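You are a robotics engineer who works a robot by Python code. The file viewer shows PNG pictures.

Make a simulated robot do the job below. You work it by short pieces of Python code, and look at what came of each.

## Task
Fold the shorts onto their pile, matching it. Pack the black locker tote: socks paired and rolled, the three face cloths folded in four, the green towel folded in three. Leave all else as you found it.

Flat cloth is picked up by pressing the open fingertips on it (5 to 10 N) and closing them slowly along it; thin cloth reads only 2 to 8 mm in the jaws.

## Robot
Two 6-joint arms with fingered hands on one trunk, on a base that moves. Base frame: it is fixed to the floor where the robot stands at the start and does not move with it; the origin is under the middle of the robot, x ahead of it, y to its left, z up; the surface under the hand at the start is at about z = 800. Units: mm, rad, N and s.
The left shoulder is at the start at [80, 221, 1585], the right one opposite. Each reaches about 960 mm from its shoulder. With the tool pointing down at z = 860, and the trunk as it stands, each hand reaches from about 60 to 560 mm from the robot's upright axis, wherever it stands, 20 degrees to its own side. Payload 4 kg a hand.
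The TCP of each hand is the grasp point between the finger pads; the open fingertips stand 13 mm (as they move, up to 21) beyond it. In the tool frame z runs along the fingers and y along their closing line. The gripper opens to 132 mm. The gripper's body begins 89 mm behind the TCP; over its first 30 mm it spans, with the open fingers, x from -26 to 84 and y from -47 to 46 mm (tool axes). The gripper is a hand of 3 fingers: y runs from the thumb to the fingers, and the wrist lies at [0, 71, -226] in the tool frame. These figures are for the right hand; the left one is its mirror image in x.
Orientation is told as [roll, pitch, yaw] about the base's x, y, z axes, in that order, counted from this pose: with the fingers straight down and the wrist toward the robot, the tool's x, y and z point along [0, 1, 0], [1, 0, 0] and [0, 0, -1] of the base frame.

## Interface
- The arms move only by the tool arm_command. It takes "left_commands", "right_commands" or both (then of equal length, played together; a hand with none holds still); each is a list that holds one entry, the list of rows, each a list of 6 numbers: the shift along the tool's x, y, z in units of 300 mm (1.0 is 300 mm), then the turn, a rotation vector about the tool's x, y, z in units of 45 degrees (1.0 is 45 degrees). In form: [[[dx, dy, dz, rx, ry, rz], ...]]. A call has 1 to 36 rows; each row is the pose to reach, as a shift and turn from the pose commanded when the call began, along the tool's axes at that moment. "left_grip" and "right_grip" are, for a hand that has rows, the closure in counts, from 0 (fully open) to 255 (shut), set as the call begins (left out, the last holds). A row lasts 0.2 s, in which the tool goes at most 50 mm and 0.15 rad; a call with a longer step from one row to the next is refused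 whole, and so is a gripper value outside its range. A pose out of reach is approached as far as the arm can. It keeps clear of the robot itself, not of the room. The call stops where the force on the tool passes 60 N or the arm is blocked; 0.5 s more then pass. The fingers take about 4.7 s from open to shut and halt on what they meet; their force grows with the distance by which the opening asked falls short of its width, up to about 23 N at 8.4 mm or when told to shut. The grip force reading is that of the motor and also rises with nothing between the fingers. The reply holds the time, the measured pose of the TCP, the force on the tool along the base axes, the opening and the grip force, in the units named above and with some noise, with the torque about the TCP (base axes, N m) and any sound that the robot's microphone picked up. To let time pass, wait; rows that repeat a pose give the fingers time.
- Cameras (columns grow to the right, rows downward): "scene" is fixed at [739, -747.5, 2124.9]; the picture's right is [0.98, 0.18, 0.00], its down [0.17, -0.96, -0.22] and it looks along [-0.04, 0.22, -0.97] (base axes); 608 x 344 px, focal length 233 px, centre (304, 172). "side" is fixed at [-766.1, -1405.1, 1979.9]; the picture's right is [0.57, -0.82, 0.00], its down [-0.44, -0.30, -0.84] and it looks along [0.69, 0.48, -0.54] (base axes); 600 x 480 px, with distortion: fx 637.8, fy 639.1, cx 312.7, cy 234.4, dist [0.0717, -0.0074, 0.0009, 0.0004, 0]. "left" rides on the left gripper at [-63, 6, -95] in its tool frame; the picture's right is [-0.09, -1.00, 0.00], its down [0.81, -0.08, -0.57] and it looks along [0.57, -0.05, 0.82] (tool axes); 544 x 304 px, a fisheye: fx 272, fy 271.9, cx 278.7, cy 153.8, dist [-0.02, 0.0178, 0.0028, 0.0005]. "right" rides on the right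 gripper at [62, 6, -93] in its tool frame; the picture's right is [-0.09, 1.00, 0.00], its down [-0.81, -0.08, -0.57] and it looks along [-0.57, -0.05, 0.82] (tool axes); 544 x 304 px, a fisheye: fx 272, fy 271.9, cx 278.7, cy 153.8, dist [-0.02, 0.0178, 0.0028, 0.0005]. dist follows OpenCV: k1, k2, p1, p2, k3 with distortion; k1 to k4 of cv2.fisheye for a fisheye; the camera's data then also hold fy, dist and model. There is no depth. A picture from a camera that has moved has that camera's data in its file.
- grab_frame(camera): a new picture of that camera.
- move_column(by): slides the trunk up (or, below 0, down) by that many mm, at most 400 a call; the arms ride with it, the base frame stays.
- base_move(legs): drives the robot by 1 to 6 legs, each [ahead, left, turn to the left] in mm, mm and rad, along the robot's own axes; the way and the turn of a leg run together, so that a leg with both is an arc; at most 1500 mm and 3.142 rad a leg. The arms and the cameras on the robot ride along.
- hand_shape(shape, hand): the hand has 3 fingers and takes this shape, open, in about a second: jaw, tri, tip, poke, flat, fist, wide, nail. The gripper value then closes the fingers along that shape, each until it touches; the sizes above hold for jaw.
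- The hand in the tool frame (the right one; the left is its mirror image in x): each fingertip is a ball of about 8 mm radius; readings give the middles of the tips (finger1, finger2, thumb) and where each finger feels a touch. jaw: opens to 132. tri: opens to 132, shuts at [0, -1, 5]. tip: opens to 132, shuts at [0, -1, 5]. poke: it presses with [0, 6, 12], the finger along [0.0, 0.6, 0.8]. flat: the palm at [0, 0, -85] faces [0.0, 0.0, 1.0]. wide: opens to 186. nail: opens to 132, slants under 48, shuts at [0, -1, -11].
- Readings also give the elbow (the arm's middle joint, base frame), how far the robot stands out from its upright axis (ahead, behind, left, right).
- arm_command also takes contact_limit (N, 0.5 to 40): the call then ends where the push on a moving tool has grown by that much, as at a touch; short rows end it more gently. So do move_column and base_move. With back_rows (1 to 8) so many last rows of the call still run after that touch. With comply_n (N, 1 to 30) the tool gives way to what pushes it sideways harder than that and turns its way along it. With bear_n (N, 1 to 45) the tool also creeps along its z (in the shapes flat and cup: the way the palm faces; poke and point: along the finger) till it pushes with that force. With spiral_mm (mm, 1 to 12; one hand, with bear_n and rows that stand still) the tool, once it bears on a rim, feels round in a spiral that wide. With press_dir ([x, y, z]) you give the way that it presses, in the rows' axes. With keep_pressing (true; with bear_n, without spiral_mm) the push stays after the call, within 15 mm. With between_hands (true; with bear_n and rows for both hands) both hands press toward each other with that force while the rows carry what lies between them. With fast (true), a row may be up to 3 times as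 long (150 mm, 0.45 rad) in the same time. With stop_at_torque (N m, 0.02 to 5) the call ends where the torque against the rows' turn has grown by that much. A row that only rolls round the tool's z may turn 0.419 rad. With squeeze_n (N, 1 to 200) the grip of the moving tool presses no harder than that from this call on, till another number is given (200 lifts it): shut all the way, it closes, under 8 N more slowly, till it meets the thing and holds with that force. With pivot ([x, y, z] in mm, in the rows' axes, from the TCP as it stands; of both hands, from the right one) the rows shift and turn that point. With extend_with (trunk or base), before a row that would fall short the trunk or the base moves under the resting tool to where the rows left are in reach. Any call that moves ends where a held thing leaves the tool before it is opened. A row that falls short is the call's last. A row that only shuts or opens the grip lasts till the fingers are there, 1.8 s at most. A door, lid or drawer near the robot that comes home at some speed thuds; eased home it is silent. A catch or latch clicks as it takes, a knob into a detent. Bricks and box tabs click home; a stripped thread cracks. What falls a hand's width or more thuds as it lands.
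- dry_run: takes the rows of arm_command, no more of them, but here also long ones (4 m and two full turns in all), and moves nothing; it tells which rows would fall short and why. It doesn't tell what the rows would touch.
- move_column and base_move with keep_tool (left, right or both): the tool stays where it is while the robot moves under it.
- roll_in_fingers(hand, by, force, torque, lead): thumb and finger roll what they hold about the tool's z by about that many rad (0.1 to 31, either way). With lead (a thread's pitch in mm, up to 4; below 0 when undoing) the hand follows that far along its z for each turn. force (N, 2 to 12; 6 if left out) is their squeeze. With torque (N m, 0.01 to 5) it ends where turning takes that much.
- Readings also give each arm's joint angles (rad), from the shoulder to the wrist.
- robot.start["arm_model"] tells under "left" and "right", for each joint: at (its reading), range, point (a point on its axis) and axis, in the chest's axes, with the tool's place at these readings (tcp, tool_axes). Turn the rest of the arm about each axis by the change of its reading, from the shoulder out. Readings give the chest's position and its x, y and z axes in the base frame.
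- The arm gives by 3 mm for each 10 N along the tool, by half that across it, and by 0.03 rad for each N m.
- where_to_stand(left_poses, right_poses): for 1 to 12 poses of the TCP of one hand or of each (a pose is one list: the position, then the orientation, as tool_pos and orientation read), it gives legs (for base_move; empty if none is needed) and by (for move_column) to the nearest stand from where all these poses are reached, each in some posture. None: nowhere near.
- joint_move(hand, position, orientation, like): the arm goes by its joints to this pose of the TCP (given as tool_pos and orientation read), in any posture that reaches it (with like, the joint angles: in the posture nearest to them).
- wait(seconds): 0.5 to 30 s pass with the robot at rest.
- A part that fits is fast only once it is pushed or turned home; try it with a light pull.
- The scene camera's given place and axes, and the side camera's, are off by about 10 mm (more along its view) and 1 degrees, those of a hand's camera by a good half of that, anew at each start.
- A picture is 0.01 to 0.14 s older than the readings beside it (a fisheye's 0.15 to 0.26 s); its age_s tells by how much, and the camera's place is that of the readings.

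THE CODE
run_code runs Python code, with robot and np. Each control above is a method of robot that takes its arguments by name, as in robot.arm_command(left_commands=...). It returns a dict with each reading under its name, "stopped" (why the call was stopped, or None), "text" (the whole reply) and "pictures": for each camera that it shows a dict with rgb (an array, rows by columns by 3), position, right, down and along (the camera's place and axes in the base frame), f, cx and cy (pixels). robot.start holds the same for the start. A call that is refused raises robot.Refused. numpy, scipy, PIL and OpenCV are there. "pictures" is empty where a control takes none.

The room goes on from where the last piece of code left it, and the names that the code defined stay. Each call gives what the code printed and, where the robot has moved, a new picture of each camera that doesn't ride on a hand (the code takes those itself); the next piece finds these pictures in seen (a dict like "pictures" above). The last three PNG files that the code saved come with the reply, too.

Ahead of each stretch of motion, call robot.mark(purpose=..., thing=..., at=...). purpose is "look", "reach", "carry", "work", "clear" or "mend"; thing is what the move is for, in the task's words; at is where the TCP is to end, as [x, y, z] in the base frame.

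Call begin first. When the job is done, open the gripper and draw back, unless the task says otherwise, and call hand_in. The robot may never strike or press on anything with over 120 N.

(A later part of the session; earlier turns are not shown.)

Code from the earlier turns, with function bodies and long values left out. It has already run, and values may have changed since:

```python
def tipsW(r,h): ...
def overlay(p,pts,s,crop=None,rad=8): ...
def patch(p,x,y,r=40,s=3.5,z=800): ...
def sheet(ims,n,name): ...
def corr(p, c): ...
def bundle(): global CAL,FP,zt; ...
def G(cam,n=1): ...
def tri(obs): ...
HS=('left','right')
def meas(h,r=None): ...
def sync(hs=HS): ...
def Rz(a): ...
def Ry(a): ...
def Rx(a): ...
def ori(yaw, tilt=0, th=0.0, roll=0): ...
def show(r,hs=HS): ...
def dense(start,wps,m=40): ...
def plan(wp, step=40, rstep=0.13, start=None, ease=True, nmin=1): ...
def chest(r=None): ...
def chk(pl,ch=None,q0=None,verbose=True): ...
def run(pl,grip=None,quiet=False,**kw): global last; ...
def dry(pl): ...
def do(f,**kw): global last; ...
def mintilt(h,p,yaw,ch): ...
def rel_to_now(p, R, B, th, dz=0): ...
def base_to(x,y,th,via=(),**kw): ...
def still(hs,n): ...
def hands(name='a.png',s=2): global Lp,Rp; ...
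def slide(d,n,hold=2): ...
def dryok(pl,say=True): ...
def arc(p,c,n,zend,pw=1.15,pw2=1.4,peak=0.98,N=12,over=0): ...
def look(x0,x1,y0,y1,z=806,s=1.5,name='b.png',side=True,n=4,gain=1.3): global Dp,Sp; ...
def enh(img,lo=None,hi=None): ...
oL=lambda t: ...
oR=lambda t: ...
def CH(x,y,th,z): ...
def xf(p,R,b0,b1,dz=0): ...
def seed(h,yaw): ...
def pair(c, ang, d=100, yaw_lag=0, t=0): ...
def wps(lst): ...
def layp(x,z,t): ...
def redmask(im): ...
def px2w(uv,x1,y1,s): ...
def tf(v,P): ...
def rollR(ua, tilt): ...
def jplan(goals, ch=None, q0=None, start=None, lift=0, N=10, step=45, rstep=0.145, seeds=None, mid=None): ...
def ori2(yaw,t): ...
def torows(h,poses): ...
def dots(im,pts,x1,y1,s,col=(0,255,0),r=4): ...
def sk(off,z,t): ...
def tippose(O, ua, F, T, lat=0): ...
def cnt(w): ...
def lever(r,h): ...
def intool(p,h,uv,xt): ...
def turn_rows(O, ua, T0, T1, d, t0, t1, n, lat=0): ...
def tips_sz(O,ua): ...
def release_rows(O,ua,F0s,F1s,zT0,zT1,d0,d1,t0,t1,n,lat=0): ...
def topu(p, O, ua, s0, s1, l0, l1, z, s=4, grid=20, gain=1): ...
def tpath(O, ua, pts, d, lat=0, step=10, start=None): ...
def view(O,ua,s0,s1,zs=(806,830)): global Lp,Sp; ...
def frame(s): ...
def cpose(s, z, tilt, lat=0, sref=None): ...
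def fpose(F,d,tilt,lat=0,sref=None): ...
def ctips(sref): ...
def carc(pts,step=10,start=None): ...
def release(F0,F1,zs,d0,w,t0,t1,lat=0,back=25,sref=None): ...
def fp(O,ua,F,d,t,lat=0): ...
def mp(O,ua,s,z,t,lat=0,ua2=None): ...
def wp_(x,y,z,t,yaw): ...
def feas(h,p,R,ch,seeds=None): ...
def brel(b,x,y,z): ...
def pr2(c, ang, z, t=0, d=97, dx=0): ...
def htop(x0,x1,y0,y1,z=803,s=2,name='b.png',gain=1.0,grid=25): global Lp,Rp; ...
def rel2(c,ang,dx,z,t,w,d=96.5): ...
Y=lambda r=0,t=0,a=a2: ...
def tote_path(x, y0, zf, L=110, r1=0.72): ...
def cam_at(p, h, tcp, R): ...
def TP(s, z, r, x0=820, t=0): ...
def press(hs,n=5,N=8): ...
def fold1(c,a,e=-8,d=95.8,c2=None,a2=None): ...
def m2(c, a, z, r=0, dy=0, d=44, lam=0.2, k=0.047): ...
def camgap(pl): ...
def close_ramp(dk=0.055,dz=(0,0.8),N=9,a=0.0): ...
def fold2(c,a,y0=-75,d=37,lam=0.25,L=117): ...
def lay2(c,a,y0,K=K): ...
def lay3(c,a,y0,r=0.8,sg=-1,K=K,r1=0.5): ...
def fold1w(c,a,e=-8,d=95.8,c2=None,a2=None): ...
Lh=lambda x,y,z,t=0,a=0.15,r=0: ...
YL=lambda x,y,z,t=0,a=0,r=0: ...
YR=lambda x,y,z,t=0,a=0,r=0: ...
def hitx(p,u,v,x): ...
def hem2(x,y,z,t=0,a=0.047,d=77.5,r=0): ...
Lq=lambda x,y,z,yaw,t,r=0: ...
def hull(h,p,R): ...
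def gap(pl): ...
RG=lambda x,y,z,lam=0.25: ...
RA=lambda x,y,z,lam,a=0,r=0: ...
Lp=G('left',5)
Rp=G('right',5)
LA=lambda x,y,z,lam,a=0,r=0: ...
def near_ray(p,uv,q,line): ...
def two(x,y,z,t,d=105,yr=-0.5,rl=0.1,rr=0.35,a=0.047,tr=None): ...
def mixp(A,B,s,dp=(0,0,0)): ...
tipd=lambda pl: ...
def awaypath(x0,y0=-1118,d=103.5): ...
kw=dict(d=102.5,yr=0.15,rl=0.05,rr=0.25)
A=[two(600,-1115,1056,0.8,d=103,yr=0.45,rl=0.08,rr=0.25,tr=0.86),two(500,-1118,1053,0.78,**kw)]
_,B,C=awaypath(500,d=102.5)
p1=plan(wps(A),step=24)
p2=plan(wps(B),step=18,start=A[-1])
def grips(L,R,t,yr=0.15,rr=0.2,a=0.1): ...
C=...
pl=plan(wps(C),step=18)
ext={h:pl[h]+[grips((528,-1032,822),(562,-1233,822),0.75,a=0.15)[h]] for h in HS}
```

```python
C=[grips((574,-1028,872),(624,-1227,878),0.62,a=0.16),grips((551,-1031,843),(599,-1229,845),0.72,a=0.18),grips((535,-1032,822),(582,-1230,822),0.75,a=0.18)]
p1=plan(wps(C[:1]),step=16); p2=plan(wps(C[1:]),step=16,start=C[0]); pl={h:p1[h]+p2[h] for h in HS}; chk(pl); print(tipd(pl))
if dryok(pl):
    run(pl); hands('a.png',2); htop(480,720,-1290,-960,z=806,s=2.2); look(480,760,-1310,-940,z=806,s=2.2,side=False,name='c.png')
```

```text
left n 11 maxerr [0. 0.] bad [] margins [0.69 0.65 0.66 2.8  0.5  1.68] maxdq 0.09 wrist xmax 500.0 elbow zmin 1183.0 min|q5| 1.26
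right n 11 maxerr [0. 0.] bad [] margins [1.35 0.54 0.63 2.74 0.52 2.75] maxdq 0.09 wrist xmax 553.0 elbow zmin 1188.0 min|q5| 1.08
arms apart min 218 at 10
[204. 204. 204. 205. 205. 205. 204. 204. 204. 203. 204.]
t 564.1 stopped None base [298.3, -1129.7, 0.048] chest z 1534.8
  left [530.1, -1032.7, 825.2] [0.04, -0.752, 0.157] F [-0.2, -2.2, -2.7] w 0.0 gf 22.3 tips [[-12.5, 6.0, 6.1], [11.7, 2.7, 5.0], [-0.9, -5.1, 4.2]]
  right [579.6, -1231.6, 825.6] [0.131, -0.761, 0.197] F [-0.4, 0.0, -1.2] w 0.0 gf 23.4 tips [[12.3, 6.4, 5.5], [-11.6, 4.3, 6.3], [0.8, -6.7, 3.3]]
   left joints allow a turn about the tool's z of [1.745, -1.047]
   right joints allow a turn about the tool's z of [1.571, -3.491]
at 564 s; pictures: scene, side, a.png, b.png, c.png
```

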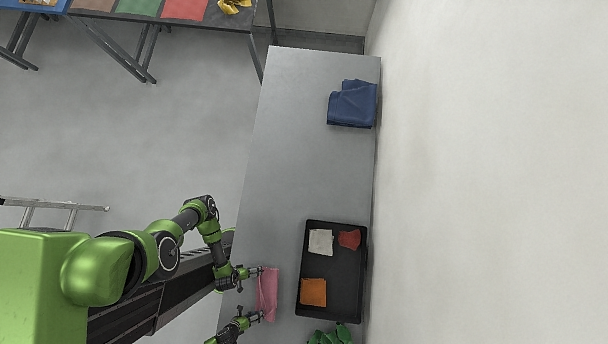

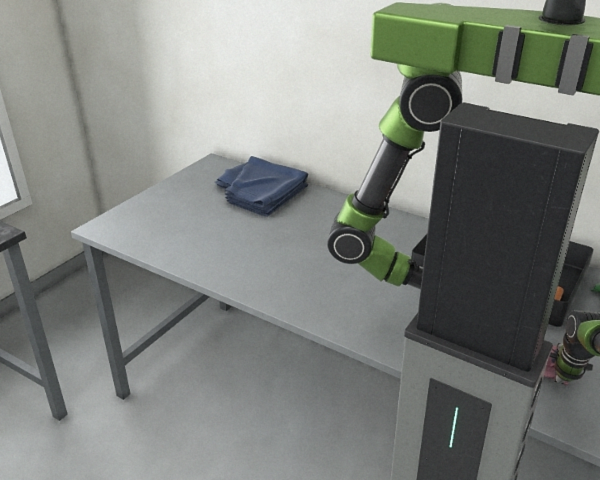

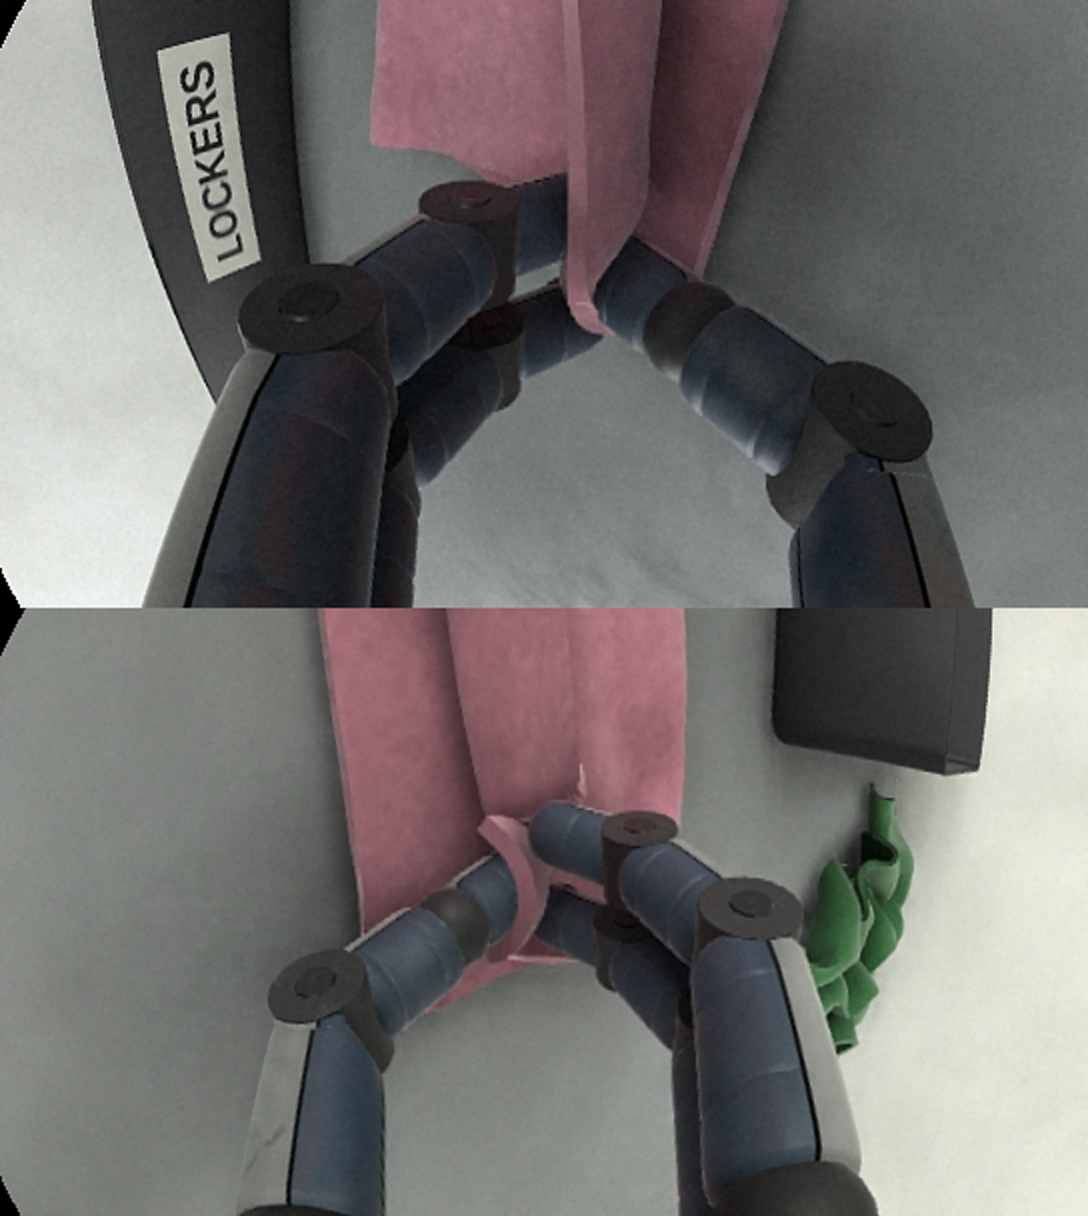

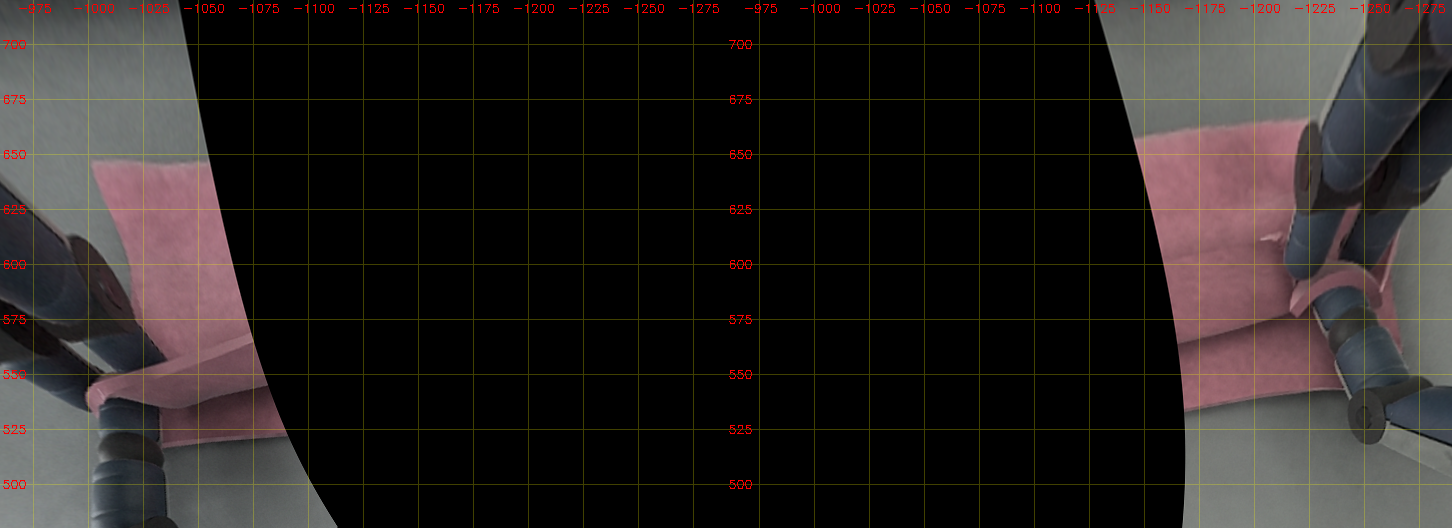

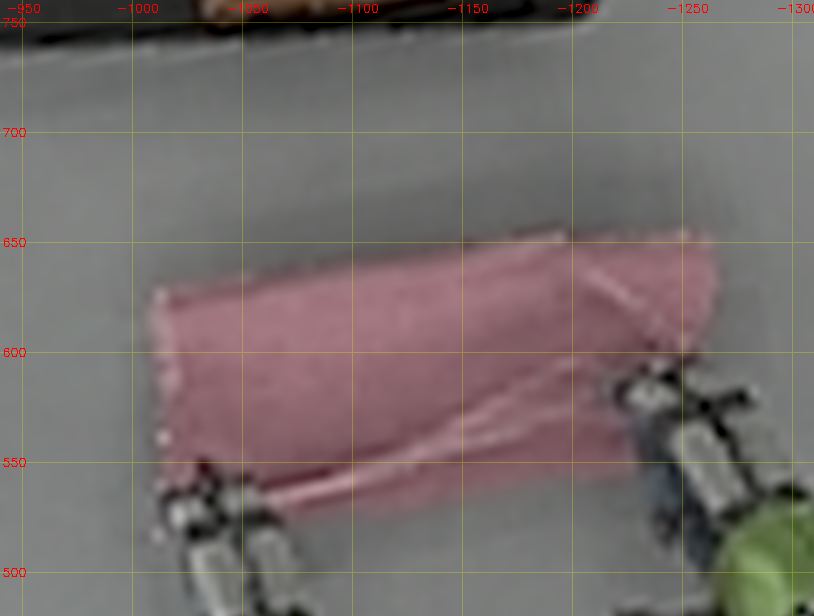

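```python
robot.mark(purpose='clear',thing='pink face cloth',at=[550,-1135,885])
rows=[grips((535-0.4*i,-1032,822+1.0*i),(582-1.2*i,-1230-0.6*i,822+1.0*i),0.75,a=0.18) for i in range(1,8)]
p2=plan(wps([grips((516,-1028,850),(556,-1238,850),0.62,a=0.15,yr=0.1,rr=0.15),grips((530,-1035,880),(570,-1235,880),0.42,a=0.12,yr=-0.1,rr=0.05)]),step=16,start=rows[-1],ease=False)
pl=wps(rows); pl={h:pl[h]+p2[h] for h in HS}; chk(pl)
if dryok(pl):
    run(pl,grip={h:cnt(34) for h in HS}); hands('a.png',2); htop(480,720,-1290,-960,z=806,s=2.2); look(480,760,-1310,-940,z=806,s=2.2,side=False,name='c.png')
```

```text
left n 12 maxerr [0.02 0.  ] bad [] margins [0.68 0.61 0.6  2.66 0.32 1.67] maxdq 0.12 wrist xmax 502.0 elbow zmin 1184.0 min|q5| 1.26
right n 12 maxerr [0.02 0.  ] bad [] margins [1.32 0.51 0.58 2.65 0.32 2.54] maxdq 0.14 wrist xmax 543.0 elbow zmin 1190.0 min|q5| 1.08
arms apart min 206 at 11
t 567.4 stopped None base [298.3, -1129.7, 0.048] chest z 1534.8
  left [526.0, -1035.3, 883.9] [0.031, -0.421, 0.106] F [-0.9, 0.0, -2.2] w 34.6 gf 0.0 tips [[-11.8, 26.3, 4.8], [11.9, 26.0, 5.9], [0.1, -26.9, 3.4]]
  right [569.1, -1235.7, 884.8] [0.096, -0.415, -0.01] F [0.2, -0.6, -1.5] w 35.8 gf 0.1 tips [[12.4, 25.6, 5.0], [-12.0, 25.6, 5.2], [0.1, -27.1, 4.5]]
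   left joints allow a turn about the tool's z of [0.873, -1.571]
   right joints allow a turn about the tool's z of [2.094, -3.84]
at 567 s; pictures: scene, side, a.png, b.png, c.png
```

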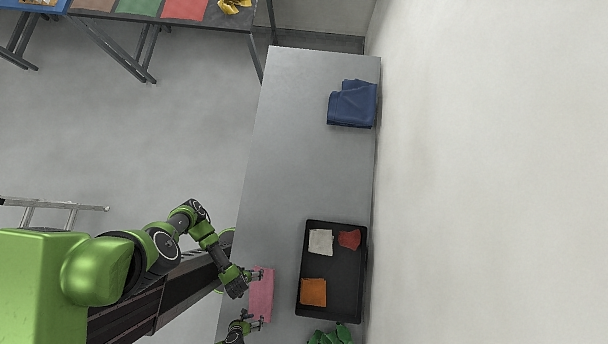

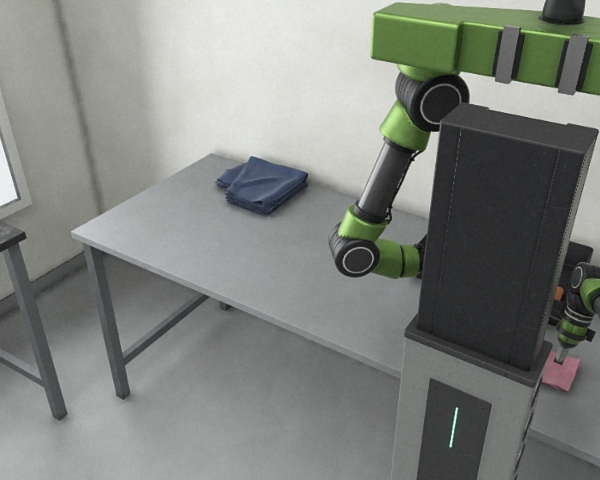

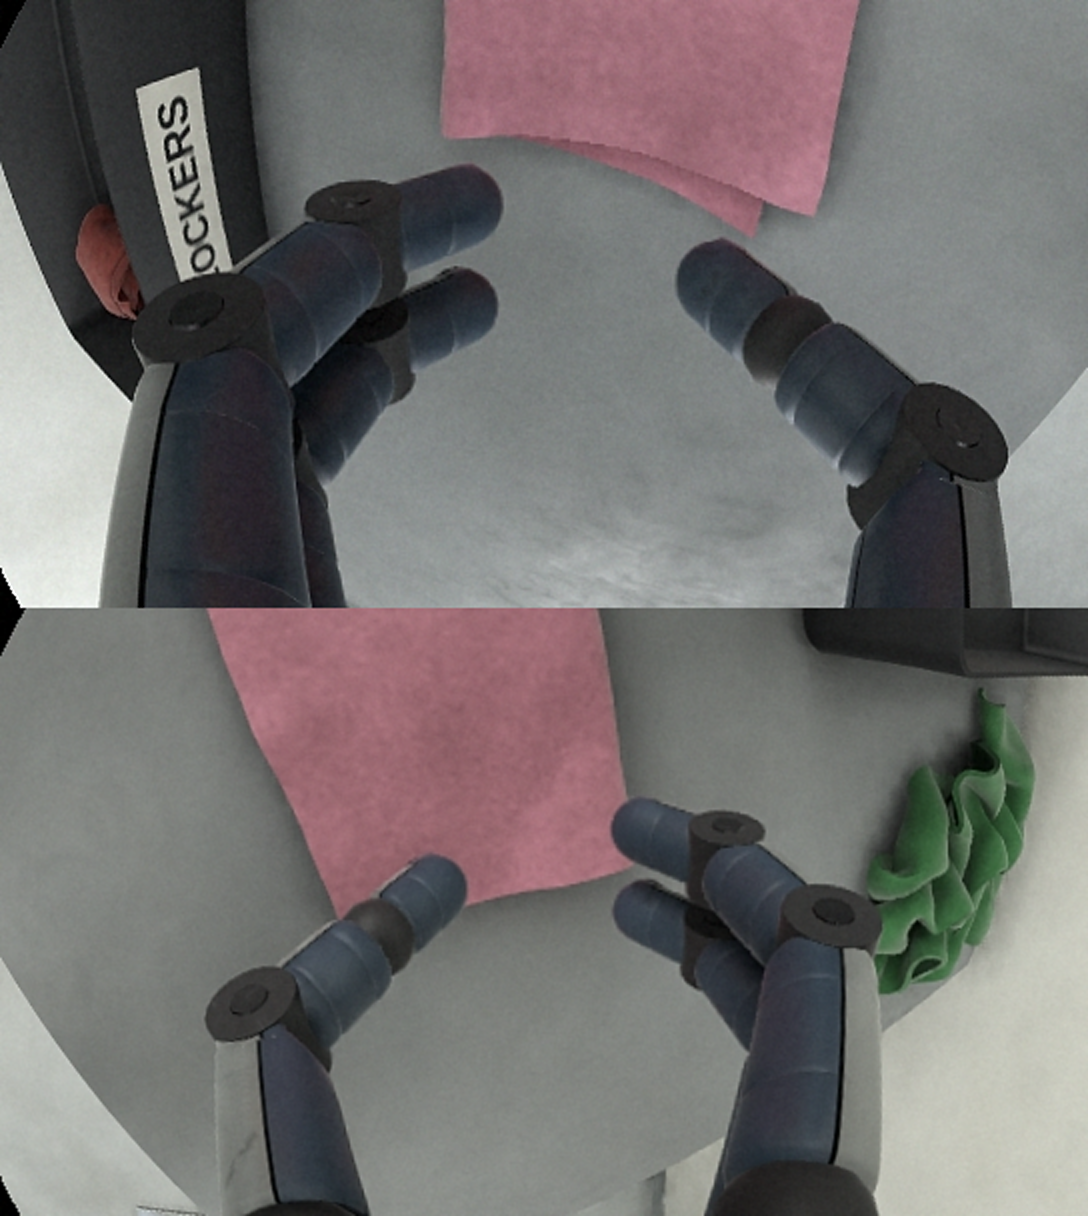

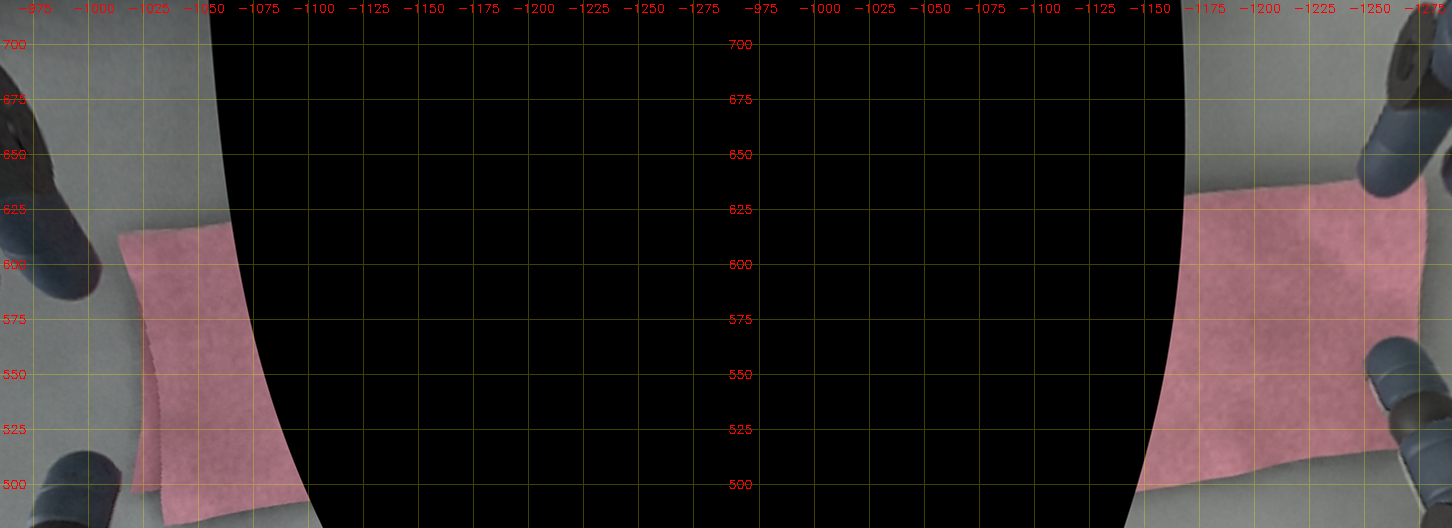

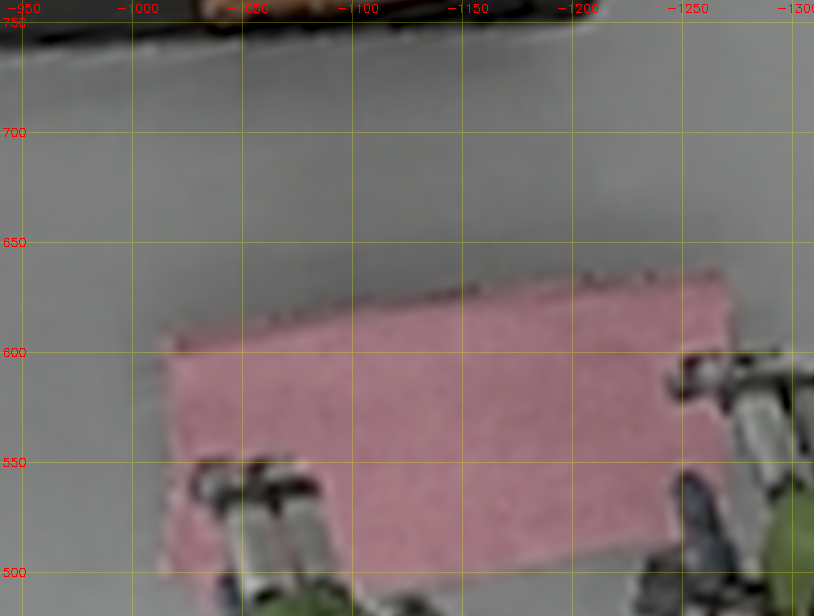

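```python
c2=np.array([567,-1139.]); a2=0.1
K2=dict(d=35,lam=.28,k=.063)
mid={'left':(np.array([512,-1080,885.]),ori(0.85,0.38,a2)),'right':(np.array([612,-1205,885.]),ori(-0.85,0.12,a2))}
pl=plan(wps([mid,m2(c2,a2,862,d=52,lam=.27,k=.06)]),step=30); chk(pl); print(camgap(pl),gap(pl))
ext={h:pl[h]+[m2(c2,a2,820,**K2)[h]] for h in HS}; print(camgap(wps([m2(c2,a2,820,**K2)])))
robot.mark(purpose='reach',thing='pink face cloth',at=[567,-1139,820])
if dryok(ext):
    run(pl,grip={h:cnt(37) for h in HS}); hands('a.png',2); htop(460,680,-1310,-980,z=807,s=2.2)
```

```text
left n 14 maxerr [0.01 0.  ] bad [] margins [0.69 0.59 0.57 2.44 0.35 0.32] maxdq 0.19 wrist xmax 500.0 elbow zmin 1178.0 min|q5| 0.72
right n 14 maxerr [0. 0.] bad [] margins [1.43 0.66 0.59 2.17 0.23 1.02] maxdq 0.14 wrist xmax 684.0 elbow zmin 1158.0 min|q5| 1.45
arms apart min 154 at 10
[34. 33. 40. 40. 33. 33. 31. 23. 12. 15. 16. 25. 37. 41.] [34. 34. 40. 42. 41. 41. 41. 32. 19. 15. 17. 24. 38. 42.]
[10.]
t 570.7 stopped None base [298.3, -1129.7, 0.048] chest z 1534.8
  left [514.5, -1144.2, 861.4] [-0.271, -0.058, 1.667] F [-0.6, 0.3, -1.4] w 36.1 gf 0.0 tips [[-11.8, 26.3, 4.8], [11.9, 26.0, 5.9], [0.1, -26.9, 3.4]]
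  right [620.6, -1133.6, 861.4] [-0.276, -0.061, -1.469] F [1.2, -0.2, 0.7] w 37.4 gf 0.0 tips [[12.3, 27.2, 5.9], [-11.9, 27.1, 5.5], [0.0, -27.8, 4.5]]
   left joints allow a turn about the tool's z of [1.92, 0.0]
   right joints allow a turn about the tool's z of [0.873, -0.873]
at 571 s; pictures: scene, side, a.png, b.png
```

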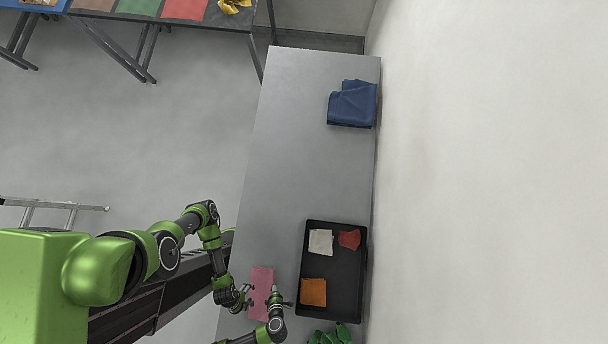

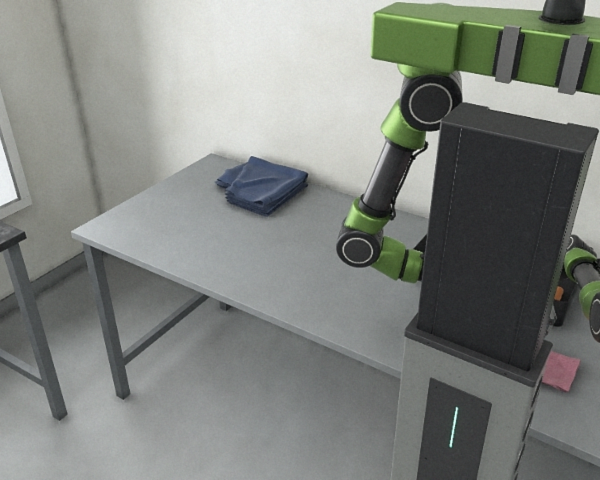

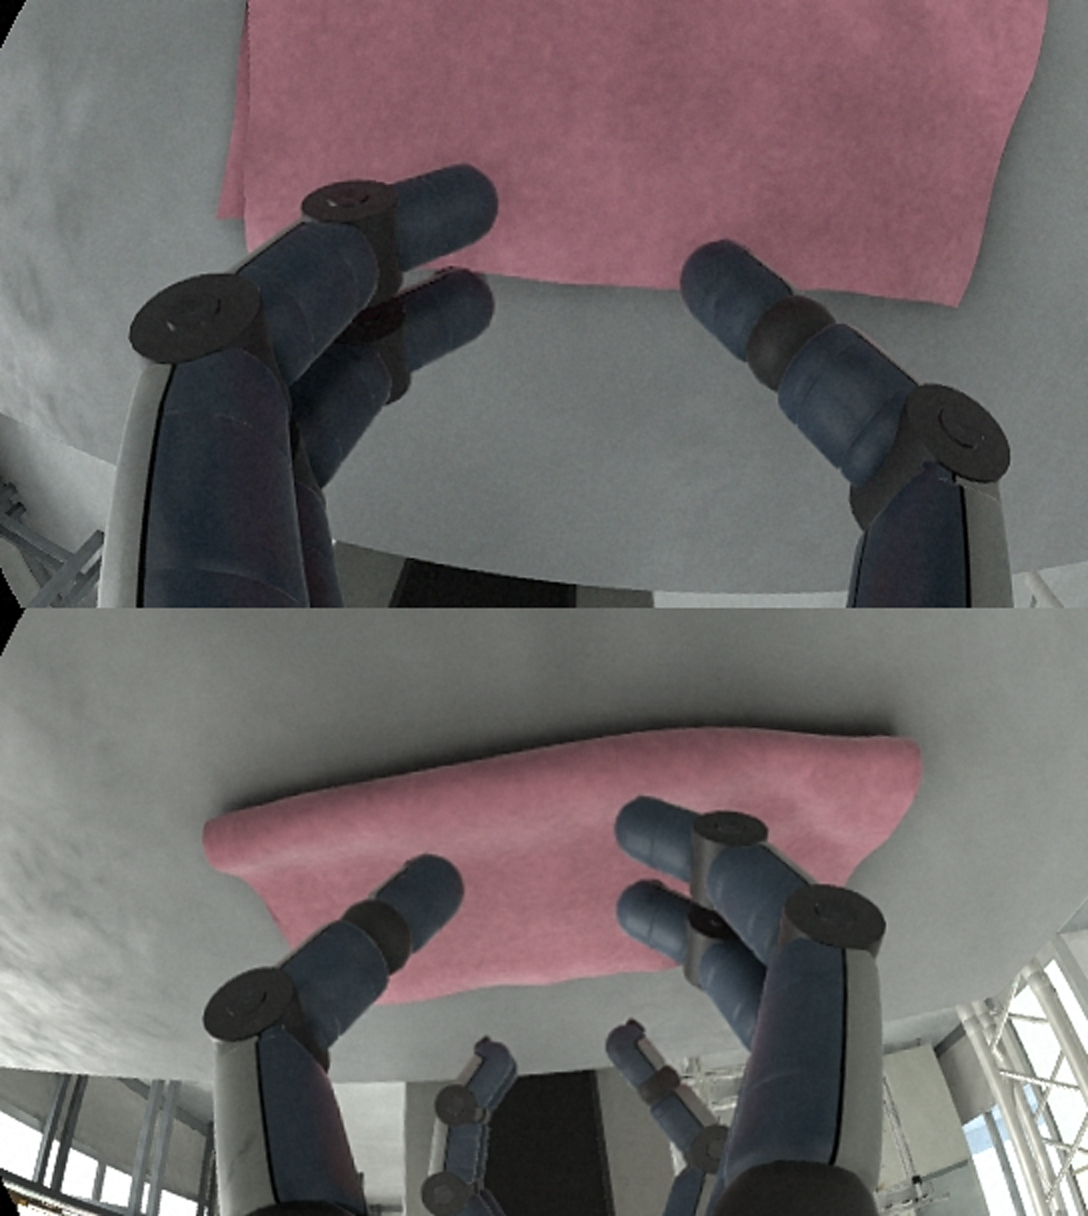

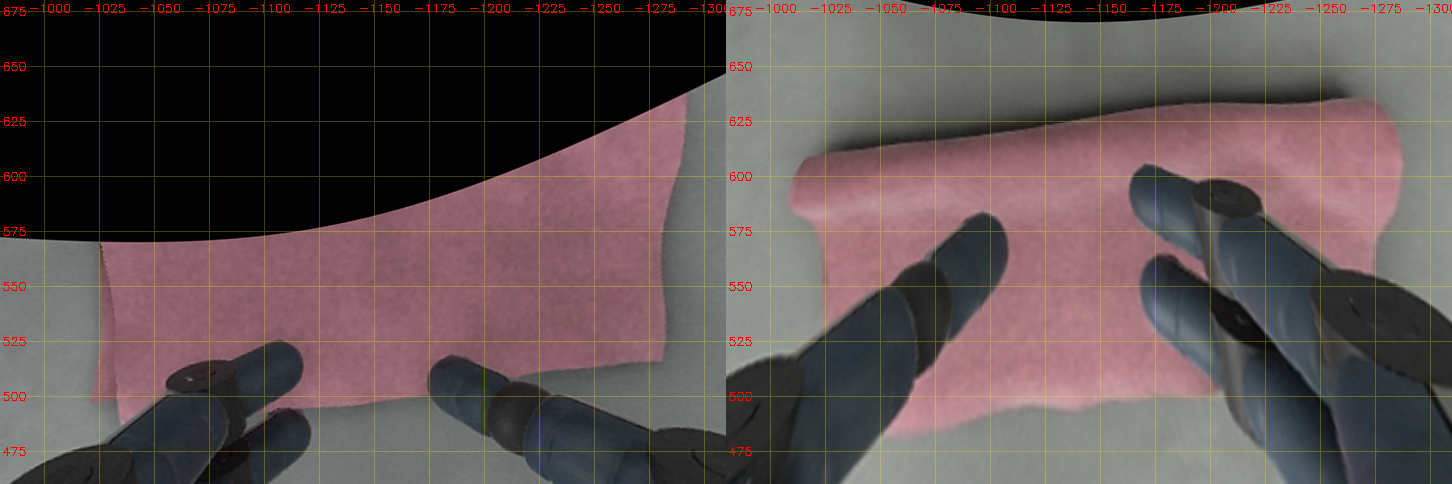

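```python
c2=np.array([567.5,-1139.]); a2=0.085
pl=plan(wps([m2(c2,a2,840,d=42,lam=.28,k=.063),m2(c2,a2,826,**K2)]),step=14); chk(pl); print(camgap(pl))
if dryok(pl) and camgap(pl).min()>=6:
    run(pl,quiet=True); o=press(HS,n=6)
    if min(o[h][0] for h in HS)>3.5:
        close_ramp(dk=0.06,a=a2); hands('a.png',2)
```

```text
left n 4 maxerr [0. 0.] bad [] margins [0.7  0.73 0.76 2.76 1.3  0.34] maxdq 0.05 wrist xmax 466.0 elbow zmin 1173.0 min|q5| 0.63
right n 4 maxerr [0. 0.] bad [] margins [1.41 1.06 1.04 2.16 0.57 1.03] maxdq 0.03 wrist xmax 682.0 elbow zmin 1158.0 min|q5| 1.35
arms apart min 131 at 3
[36. 27. 16. 10.]
left at [533.3, -1141.2, 820.0] dF [-1.7  0.5  9.3] lever tool x,y 7 0
right at [602.6, -1136.1, 820.5] dF [ 0.8 -0.1  4.1] lever tool x,y 1 -12
t 575.8 stopped None base [298.3, -1129.7, 0.048] chest z 1534.9
  left [534.4, -1142.0, 819.6] [-0.281, -0.12, 1.655] F [1.0, 0.7, 7.5] w 3.2 gf 22.8 tips [[-11.9, 6.7, 6.1], [11.9, 13.2, 4.6], [-0.1, -8.7, 3.7]]
  right [601.8, -1136.3, 820.4] [-0.276, -0.122, -1.49] F [1.0, -1.4, 11.9] w 1.3 gf 8.5 tips [[11.9, 13.2, 6.2], [-12.7, 8.0, 7.2], [0.5, -13.0, 5.3]]
   left joints allow a turn about the tool's z of [1.396, -0.175]
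   right joints allow a turn about the tool's z of [0.698, -1.222]
at 576 s; pictures: scene, side, a.png
```

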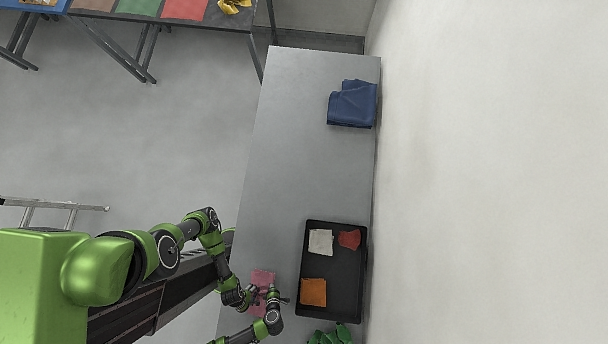

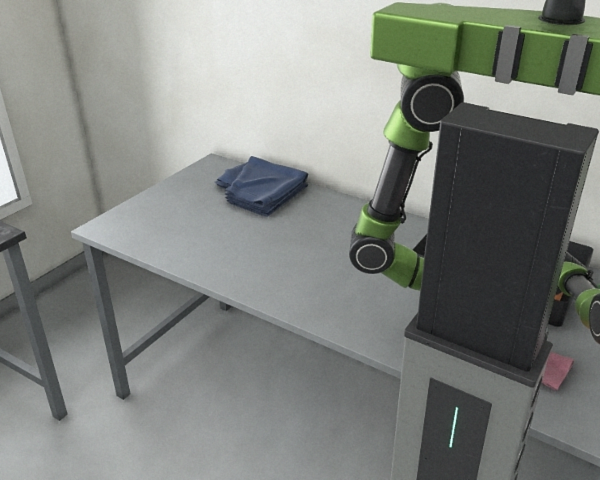

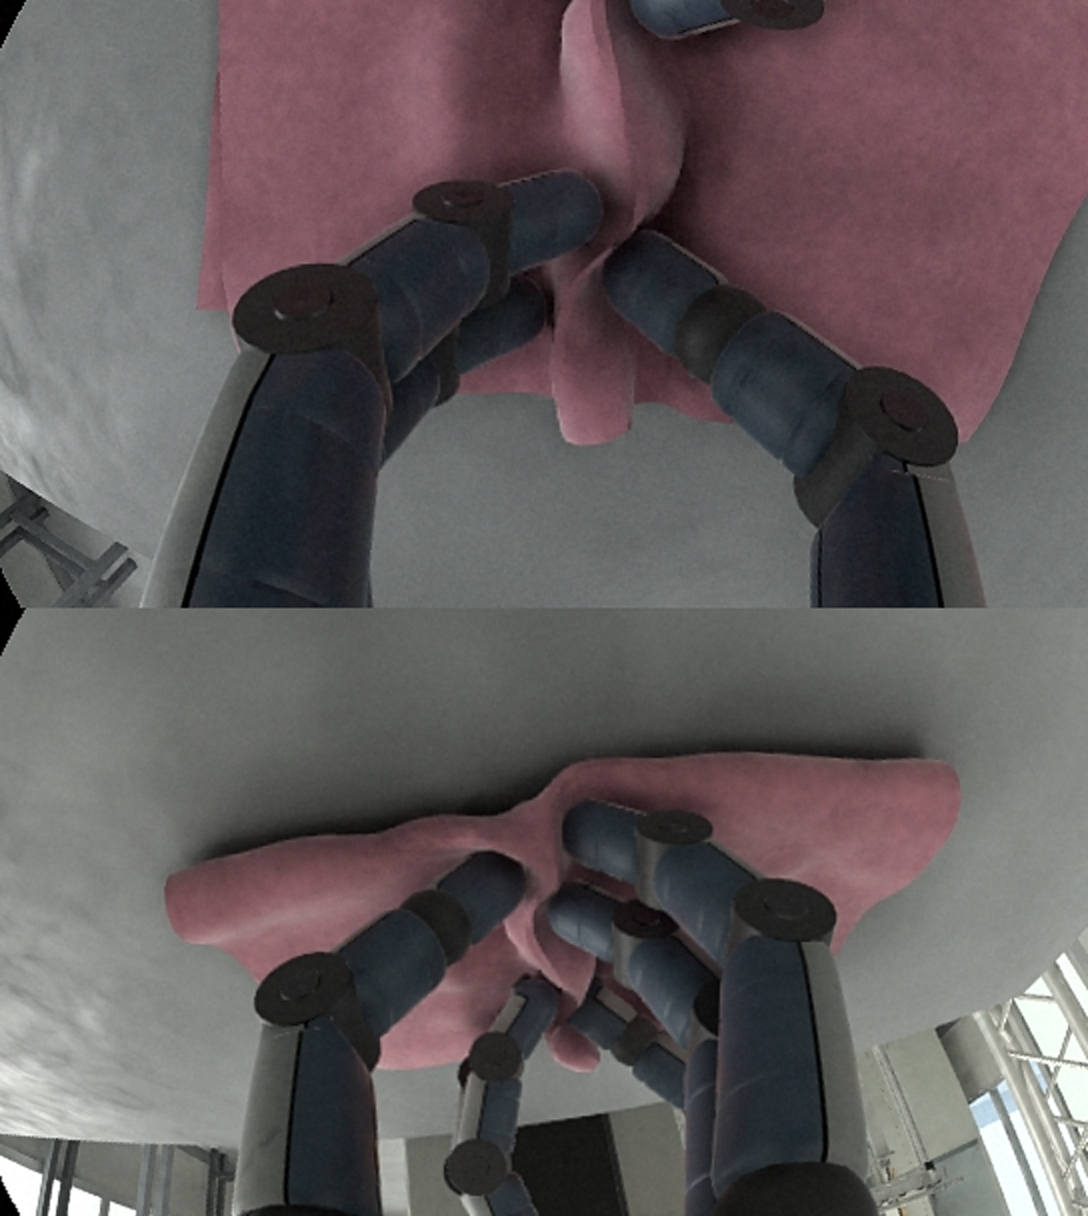

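```python
run(still(HS,2)); htop(460,680,-1310,-980,z=807,s=2.2); look(460,700,-1310,-980,z=807,s=2.2,side=False,name='c.png')
```

```text
t 577.0 stopped None base [298.3, -1129.7, 0.048] chest z 1534.9
  left [534.6, -1141.7, 819.3] [-0.281, -0.12, 1.655] F [0.8, 1.2, 6.7] w 3.6 gf 23.6 tips [[-11.9, 6.7, 6.1], [12.6, 11.4, 4.3], [-0.6, -8.8, 3.2]]
  right [600.9, -1137.4, 819.2] [-0.279, -0.124, -1.487] F [0.4, -0.6, 8.8] w 3.0 gf 22.9 tips [[12.2, 10.1, 3.9], [-12.4, 7.1, 6.4], [0.0, -8.3, 2.7]]
   left_mean force [0.94, 1.13, 6.91]
   right_mean force [0.32, -1.03, 8.88]
   left joints allow a turn about the tool's z of [1.396, -0.175]
   right joints allow a turn about the tool's z of [0.698, -1.222]
at 577 s; pictures: scene, side, b.png, c.png
```

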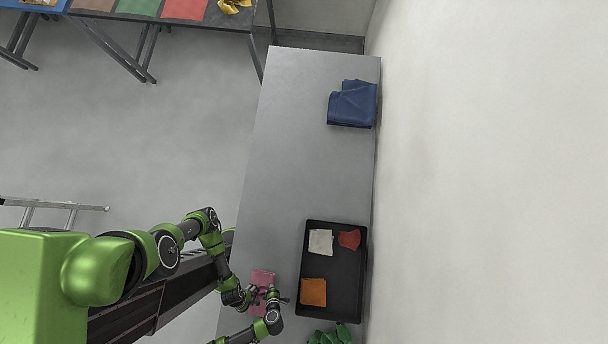

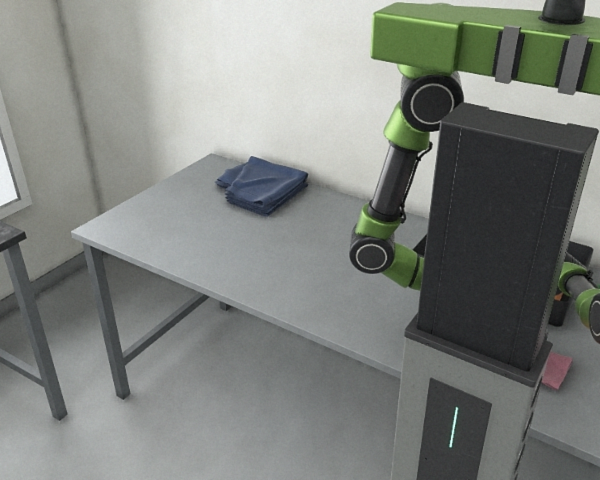

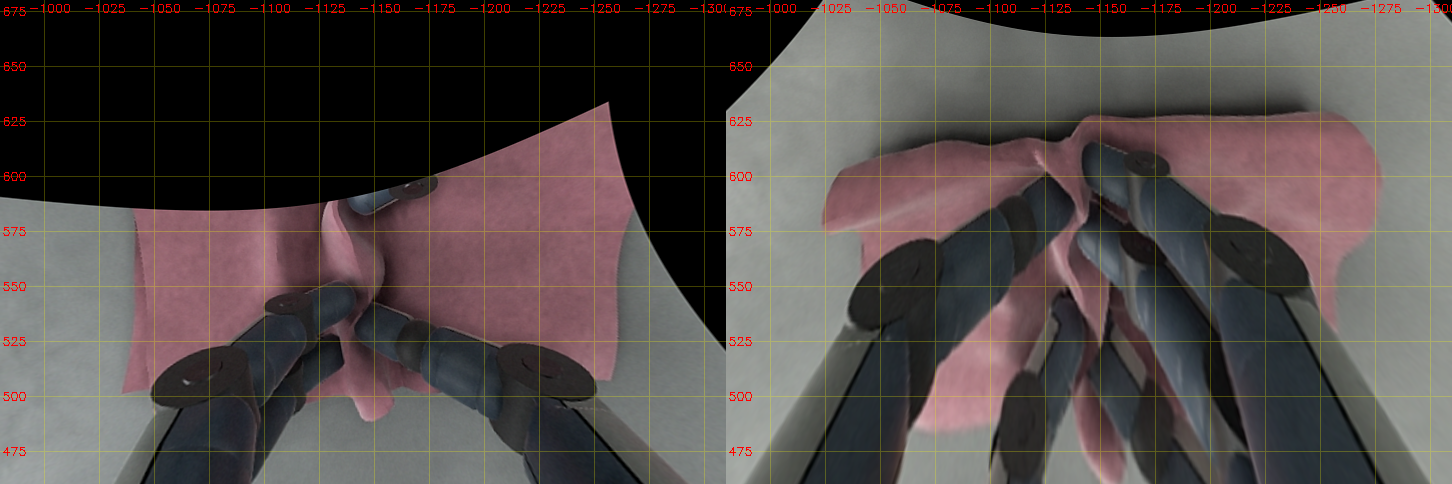

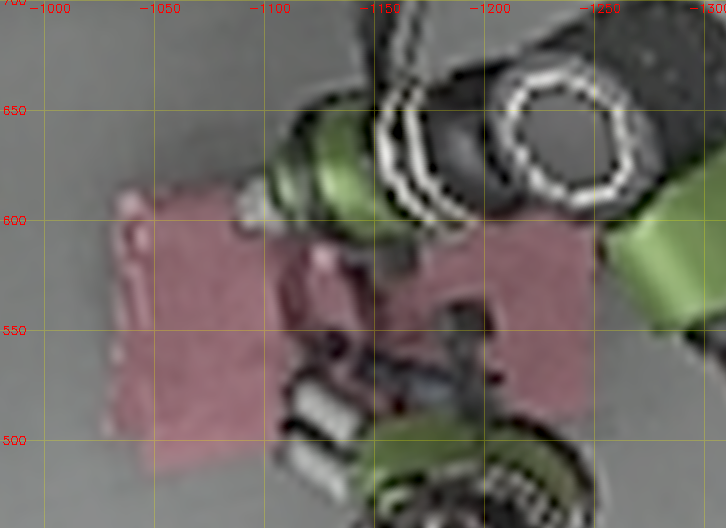

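```python
robot.mark(purpose='work',thing='pink face cloth',at=[570,-1175,826])
K3=dict(d=33.2,lam=.295,k=.035); cf=c2+[6,0]
up=[m2(c2,a2,845,0.1,dy=6,d=33.3,lam=.29,k=.08),m2(cf,a2,900,0.42,dy=65,**K3),m2(cf,a2,940,0.72,dy=140,**K3),m2(cf,a2,946,0.84,dy=165,**K3)]
dn=[m2(cf,a2,938,0.84,dy=153,**K3),m2(cf,a2,927,0.84,dy=113,**K3),m2(cf,a2,902,0.82,dy=55,**K3),m2(cf,a2,868,0.66,dy=8,**K3),m2(cf,a2,831,0.5,dy=-29,**K3),m2(cf,a2,826,0.5,dy=-37,**K3)]
p1=plan(wps(up),step=24,rstep=0.11); p2=plan(wps(dn),step=18,rstep=0.1,start=up[-1]); pl={h:p1[h]+p2[h] for h in HS}; chk(pl); print(camgap(pl))
if dryok(pl) and camgap(pl).min()>=5:
    run(p1); hands('c.png',2); Lh_,Rh_=Lp,Rp
    run(p2); hands('a.png',2); look(460,700,-1240,-980,z=812,s=2.5,side=False)
```

```text
left n 26 maxerr [0. 0.] bad [] margins [0.61 0.73 0.56 2.6  0.39 0.24] maxdq 0.13 wrist xmax 482.0 elbow zmin 1158.0 min|q5| 0.72
right n 26 maxerr [0.01 0.  ] bad [] margins [1.38 1.03 1.01 1.28 0.35 1.06] maxdq 0.1 wrist xmax 689.0 elbow zmin 1158.0 min|q5| 1.33
arms apart min 110 at 20
[ 7.  9.  9.  9. 10. 10. 10. 10. 10. 10. 10. 10. 10. 10. 10. 10. 10. 10. 10. 10. 10. 10. 10. 10. 10. 10.]
t 579.7 stopped None base [298.3, -1129.7, 0.048] chest z 1534.8
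  left [526.4, -975.3, 944.7] [-0.297, -0.871, 1.658] F [2.2, -1.5, -2.4] w 3.6 gf 22.3 tips [[-11.9, 6.7, 6.1], [11.7, 10.6, 4.2], [-0.3, -7.2, 0.9]]
  right [593.7, -971.6, 945.0] [-0.297, 0.798, -1.485] F [-1.1, -2.0, 0.2] w 3.0 gf 22.9 tips [[12.5, 9.3, 2.4], [-12.1, 6.1, 5.3], [0.0, -8.3, 2.7]]
   left joints allow a turn about the tool's z of [0.698, -0.349]
   right joints allow a turn about the tool's z of [1.047, -1.222]
t 584.4 stopped None base [298.3, -1129.7, 0.048] chest z 1534.9
  left [543.4, -1177.3, 824.7] [-0.295, -0.538, 1.658] F [1.2, 0.5, -0.4] w 3.7 gf 22.9 tips [[-11.9, 6.7, 6.1], [11.7, 10.6, 4.2], [-0.3, -7.2, 0.9]]
  right [610.0, -1173.4, 825.8] [-0.298, 0.462, -1.489] F [-0.8, -0.6, 1.5] w 2.9 gf 23.2 tips [[12.5, 9.3, 2.4], [-12.1, 6.1, 5.3], [0.6, -7.8, 2.7]]
   left joints allow a turn about the tool's z of [0.698, -0.175]
   right joints allow a turn about the tool's z of [1.396, -0.698]
at 584 s; pictures: scene, side, c.png, a.png, b.png
```

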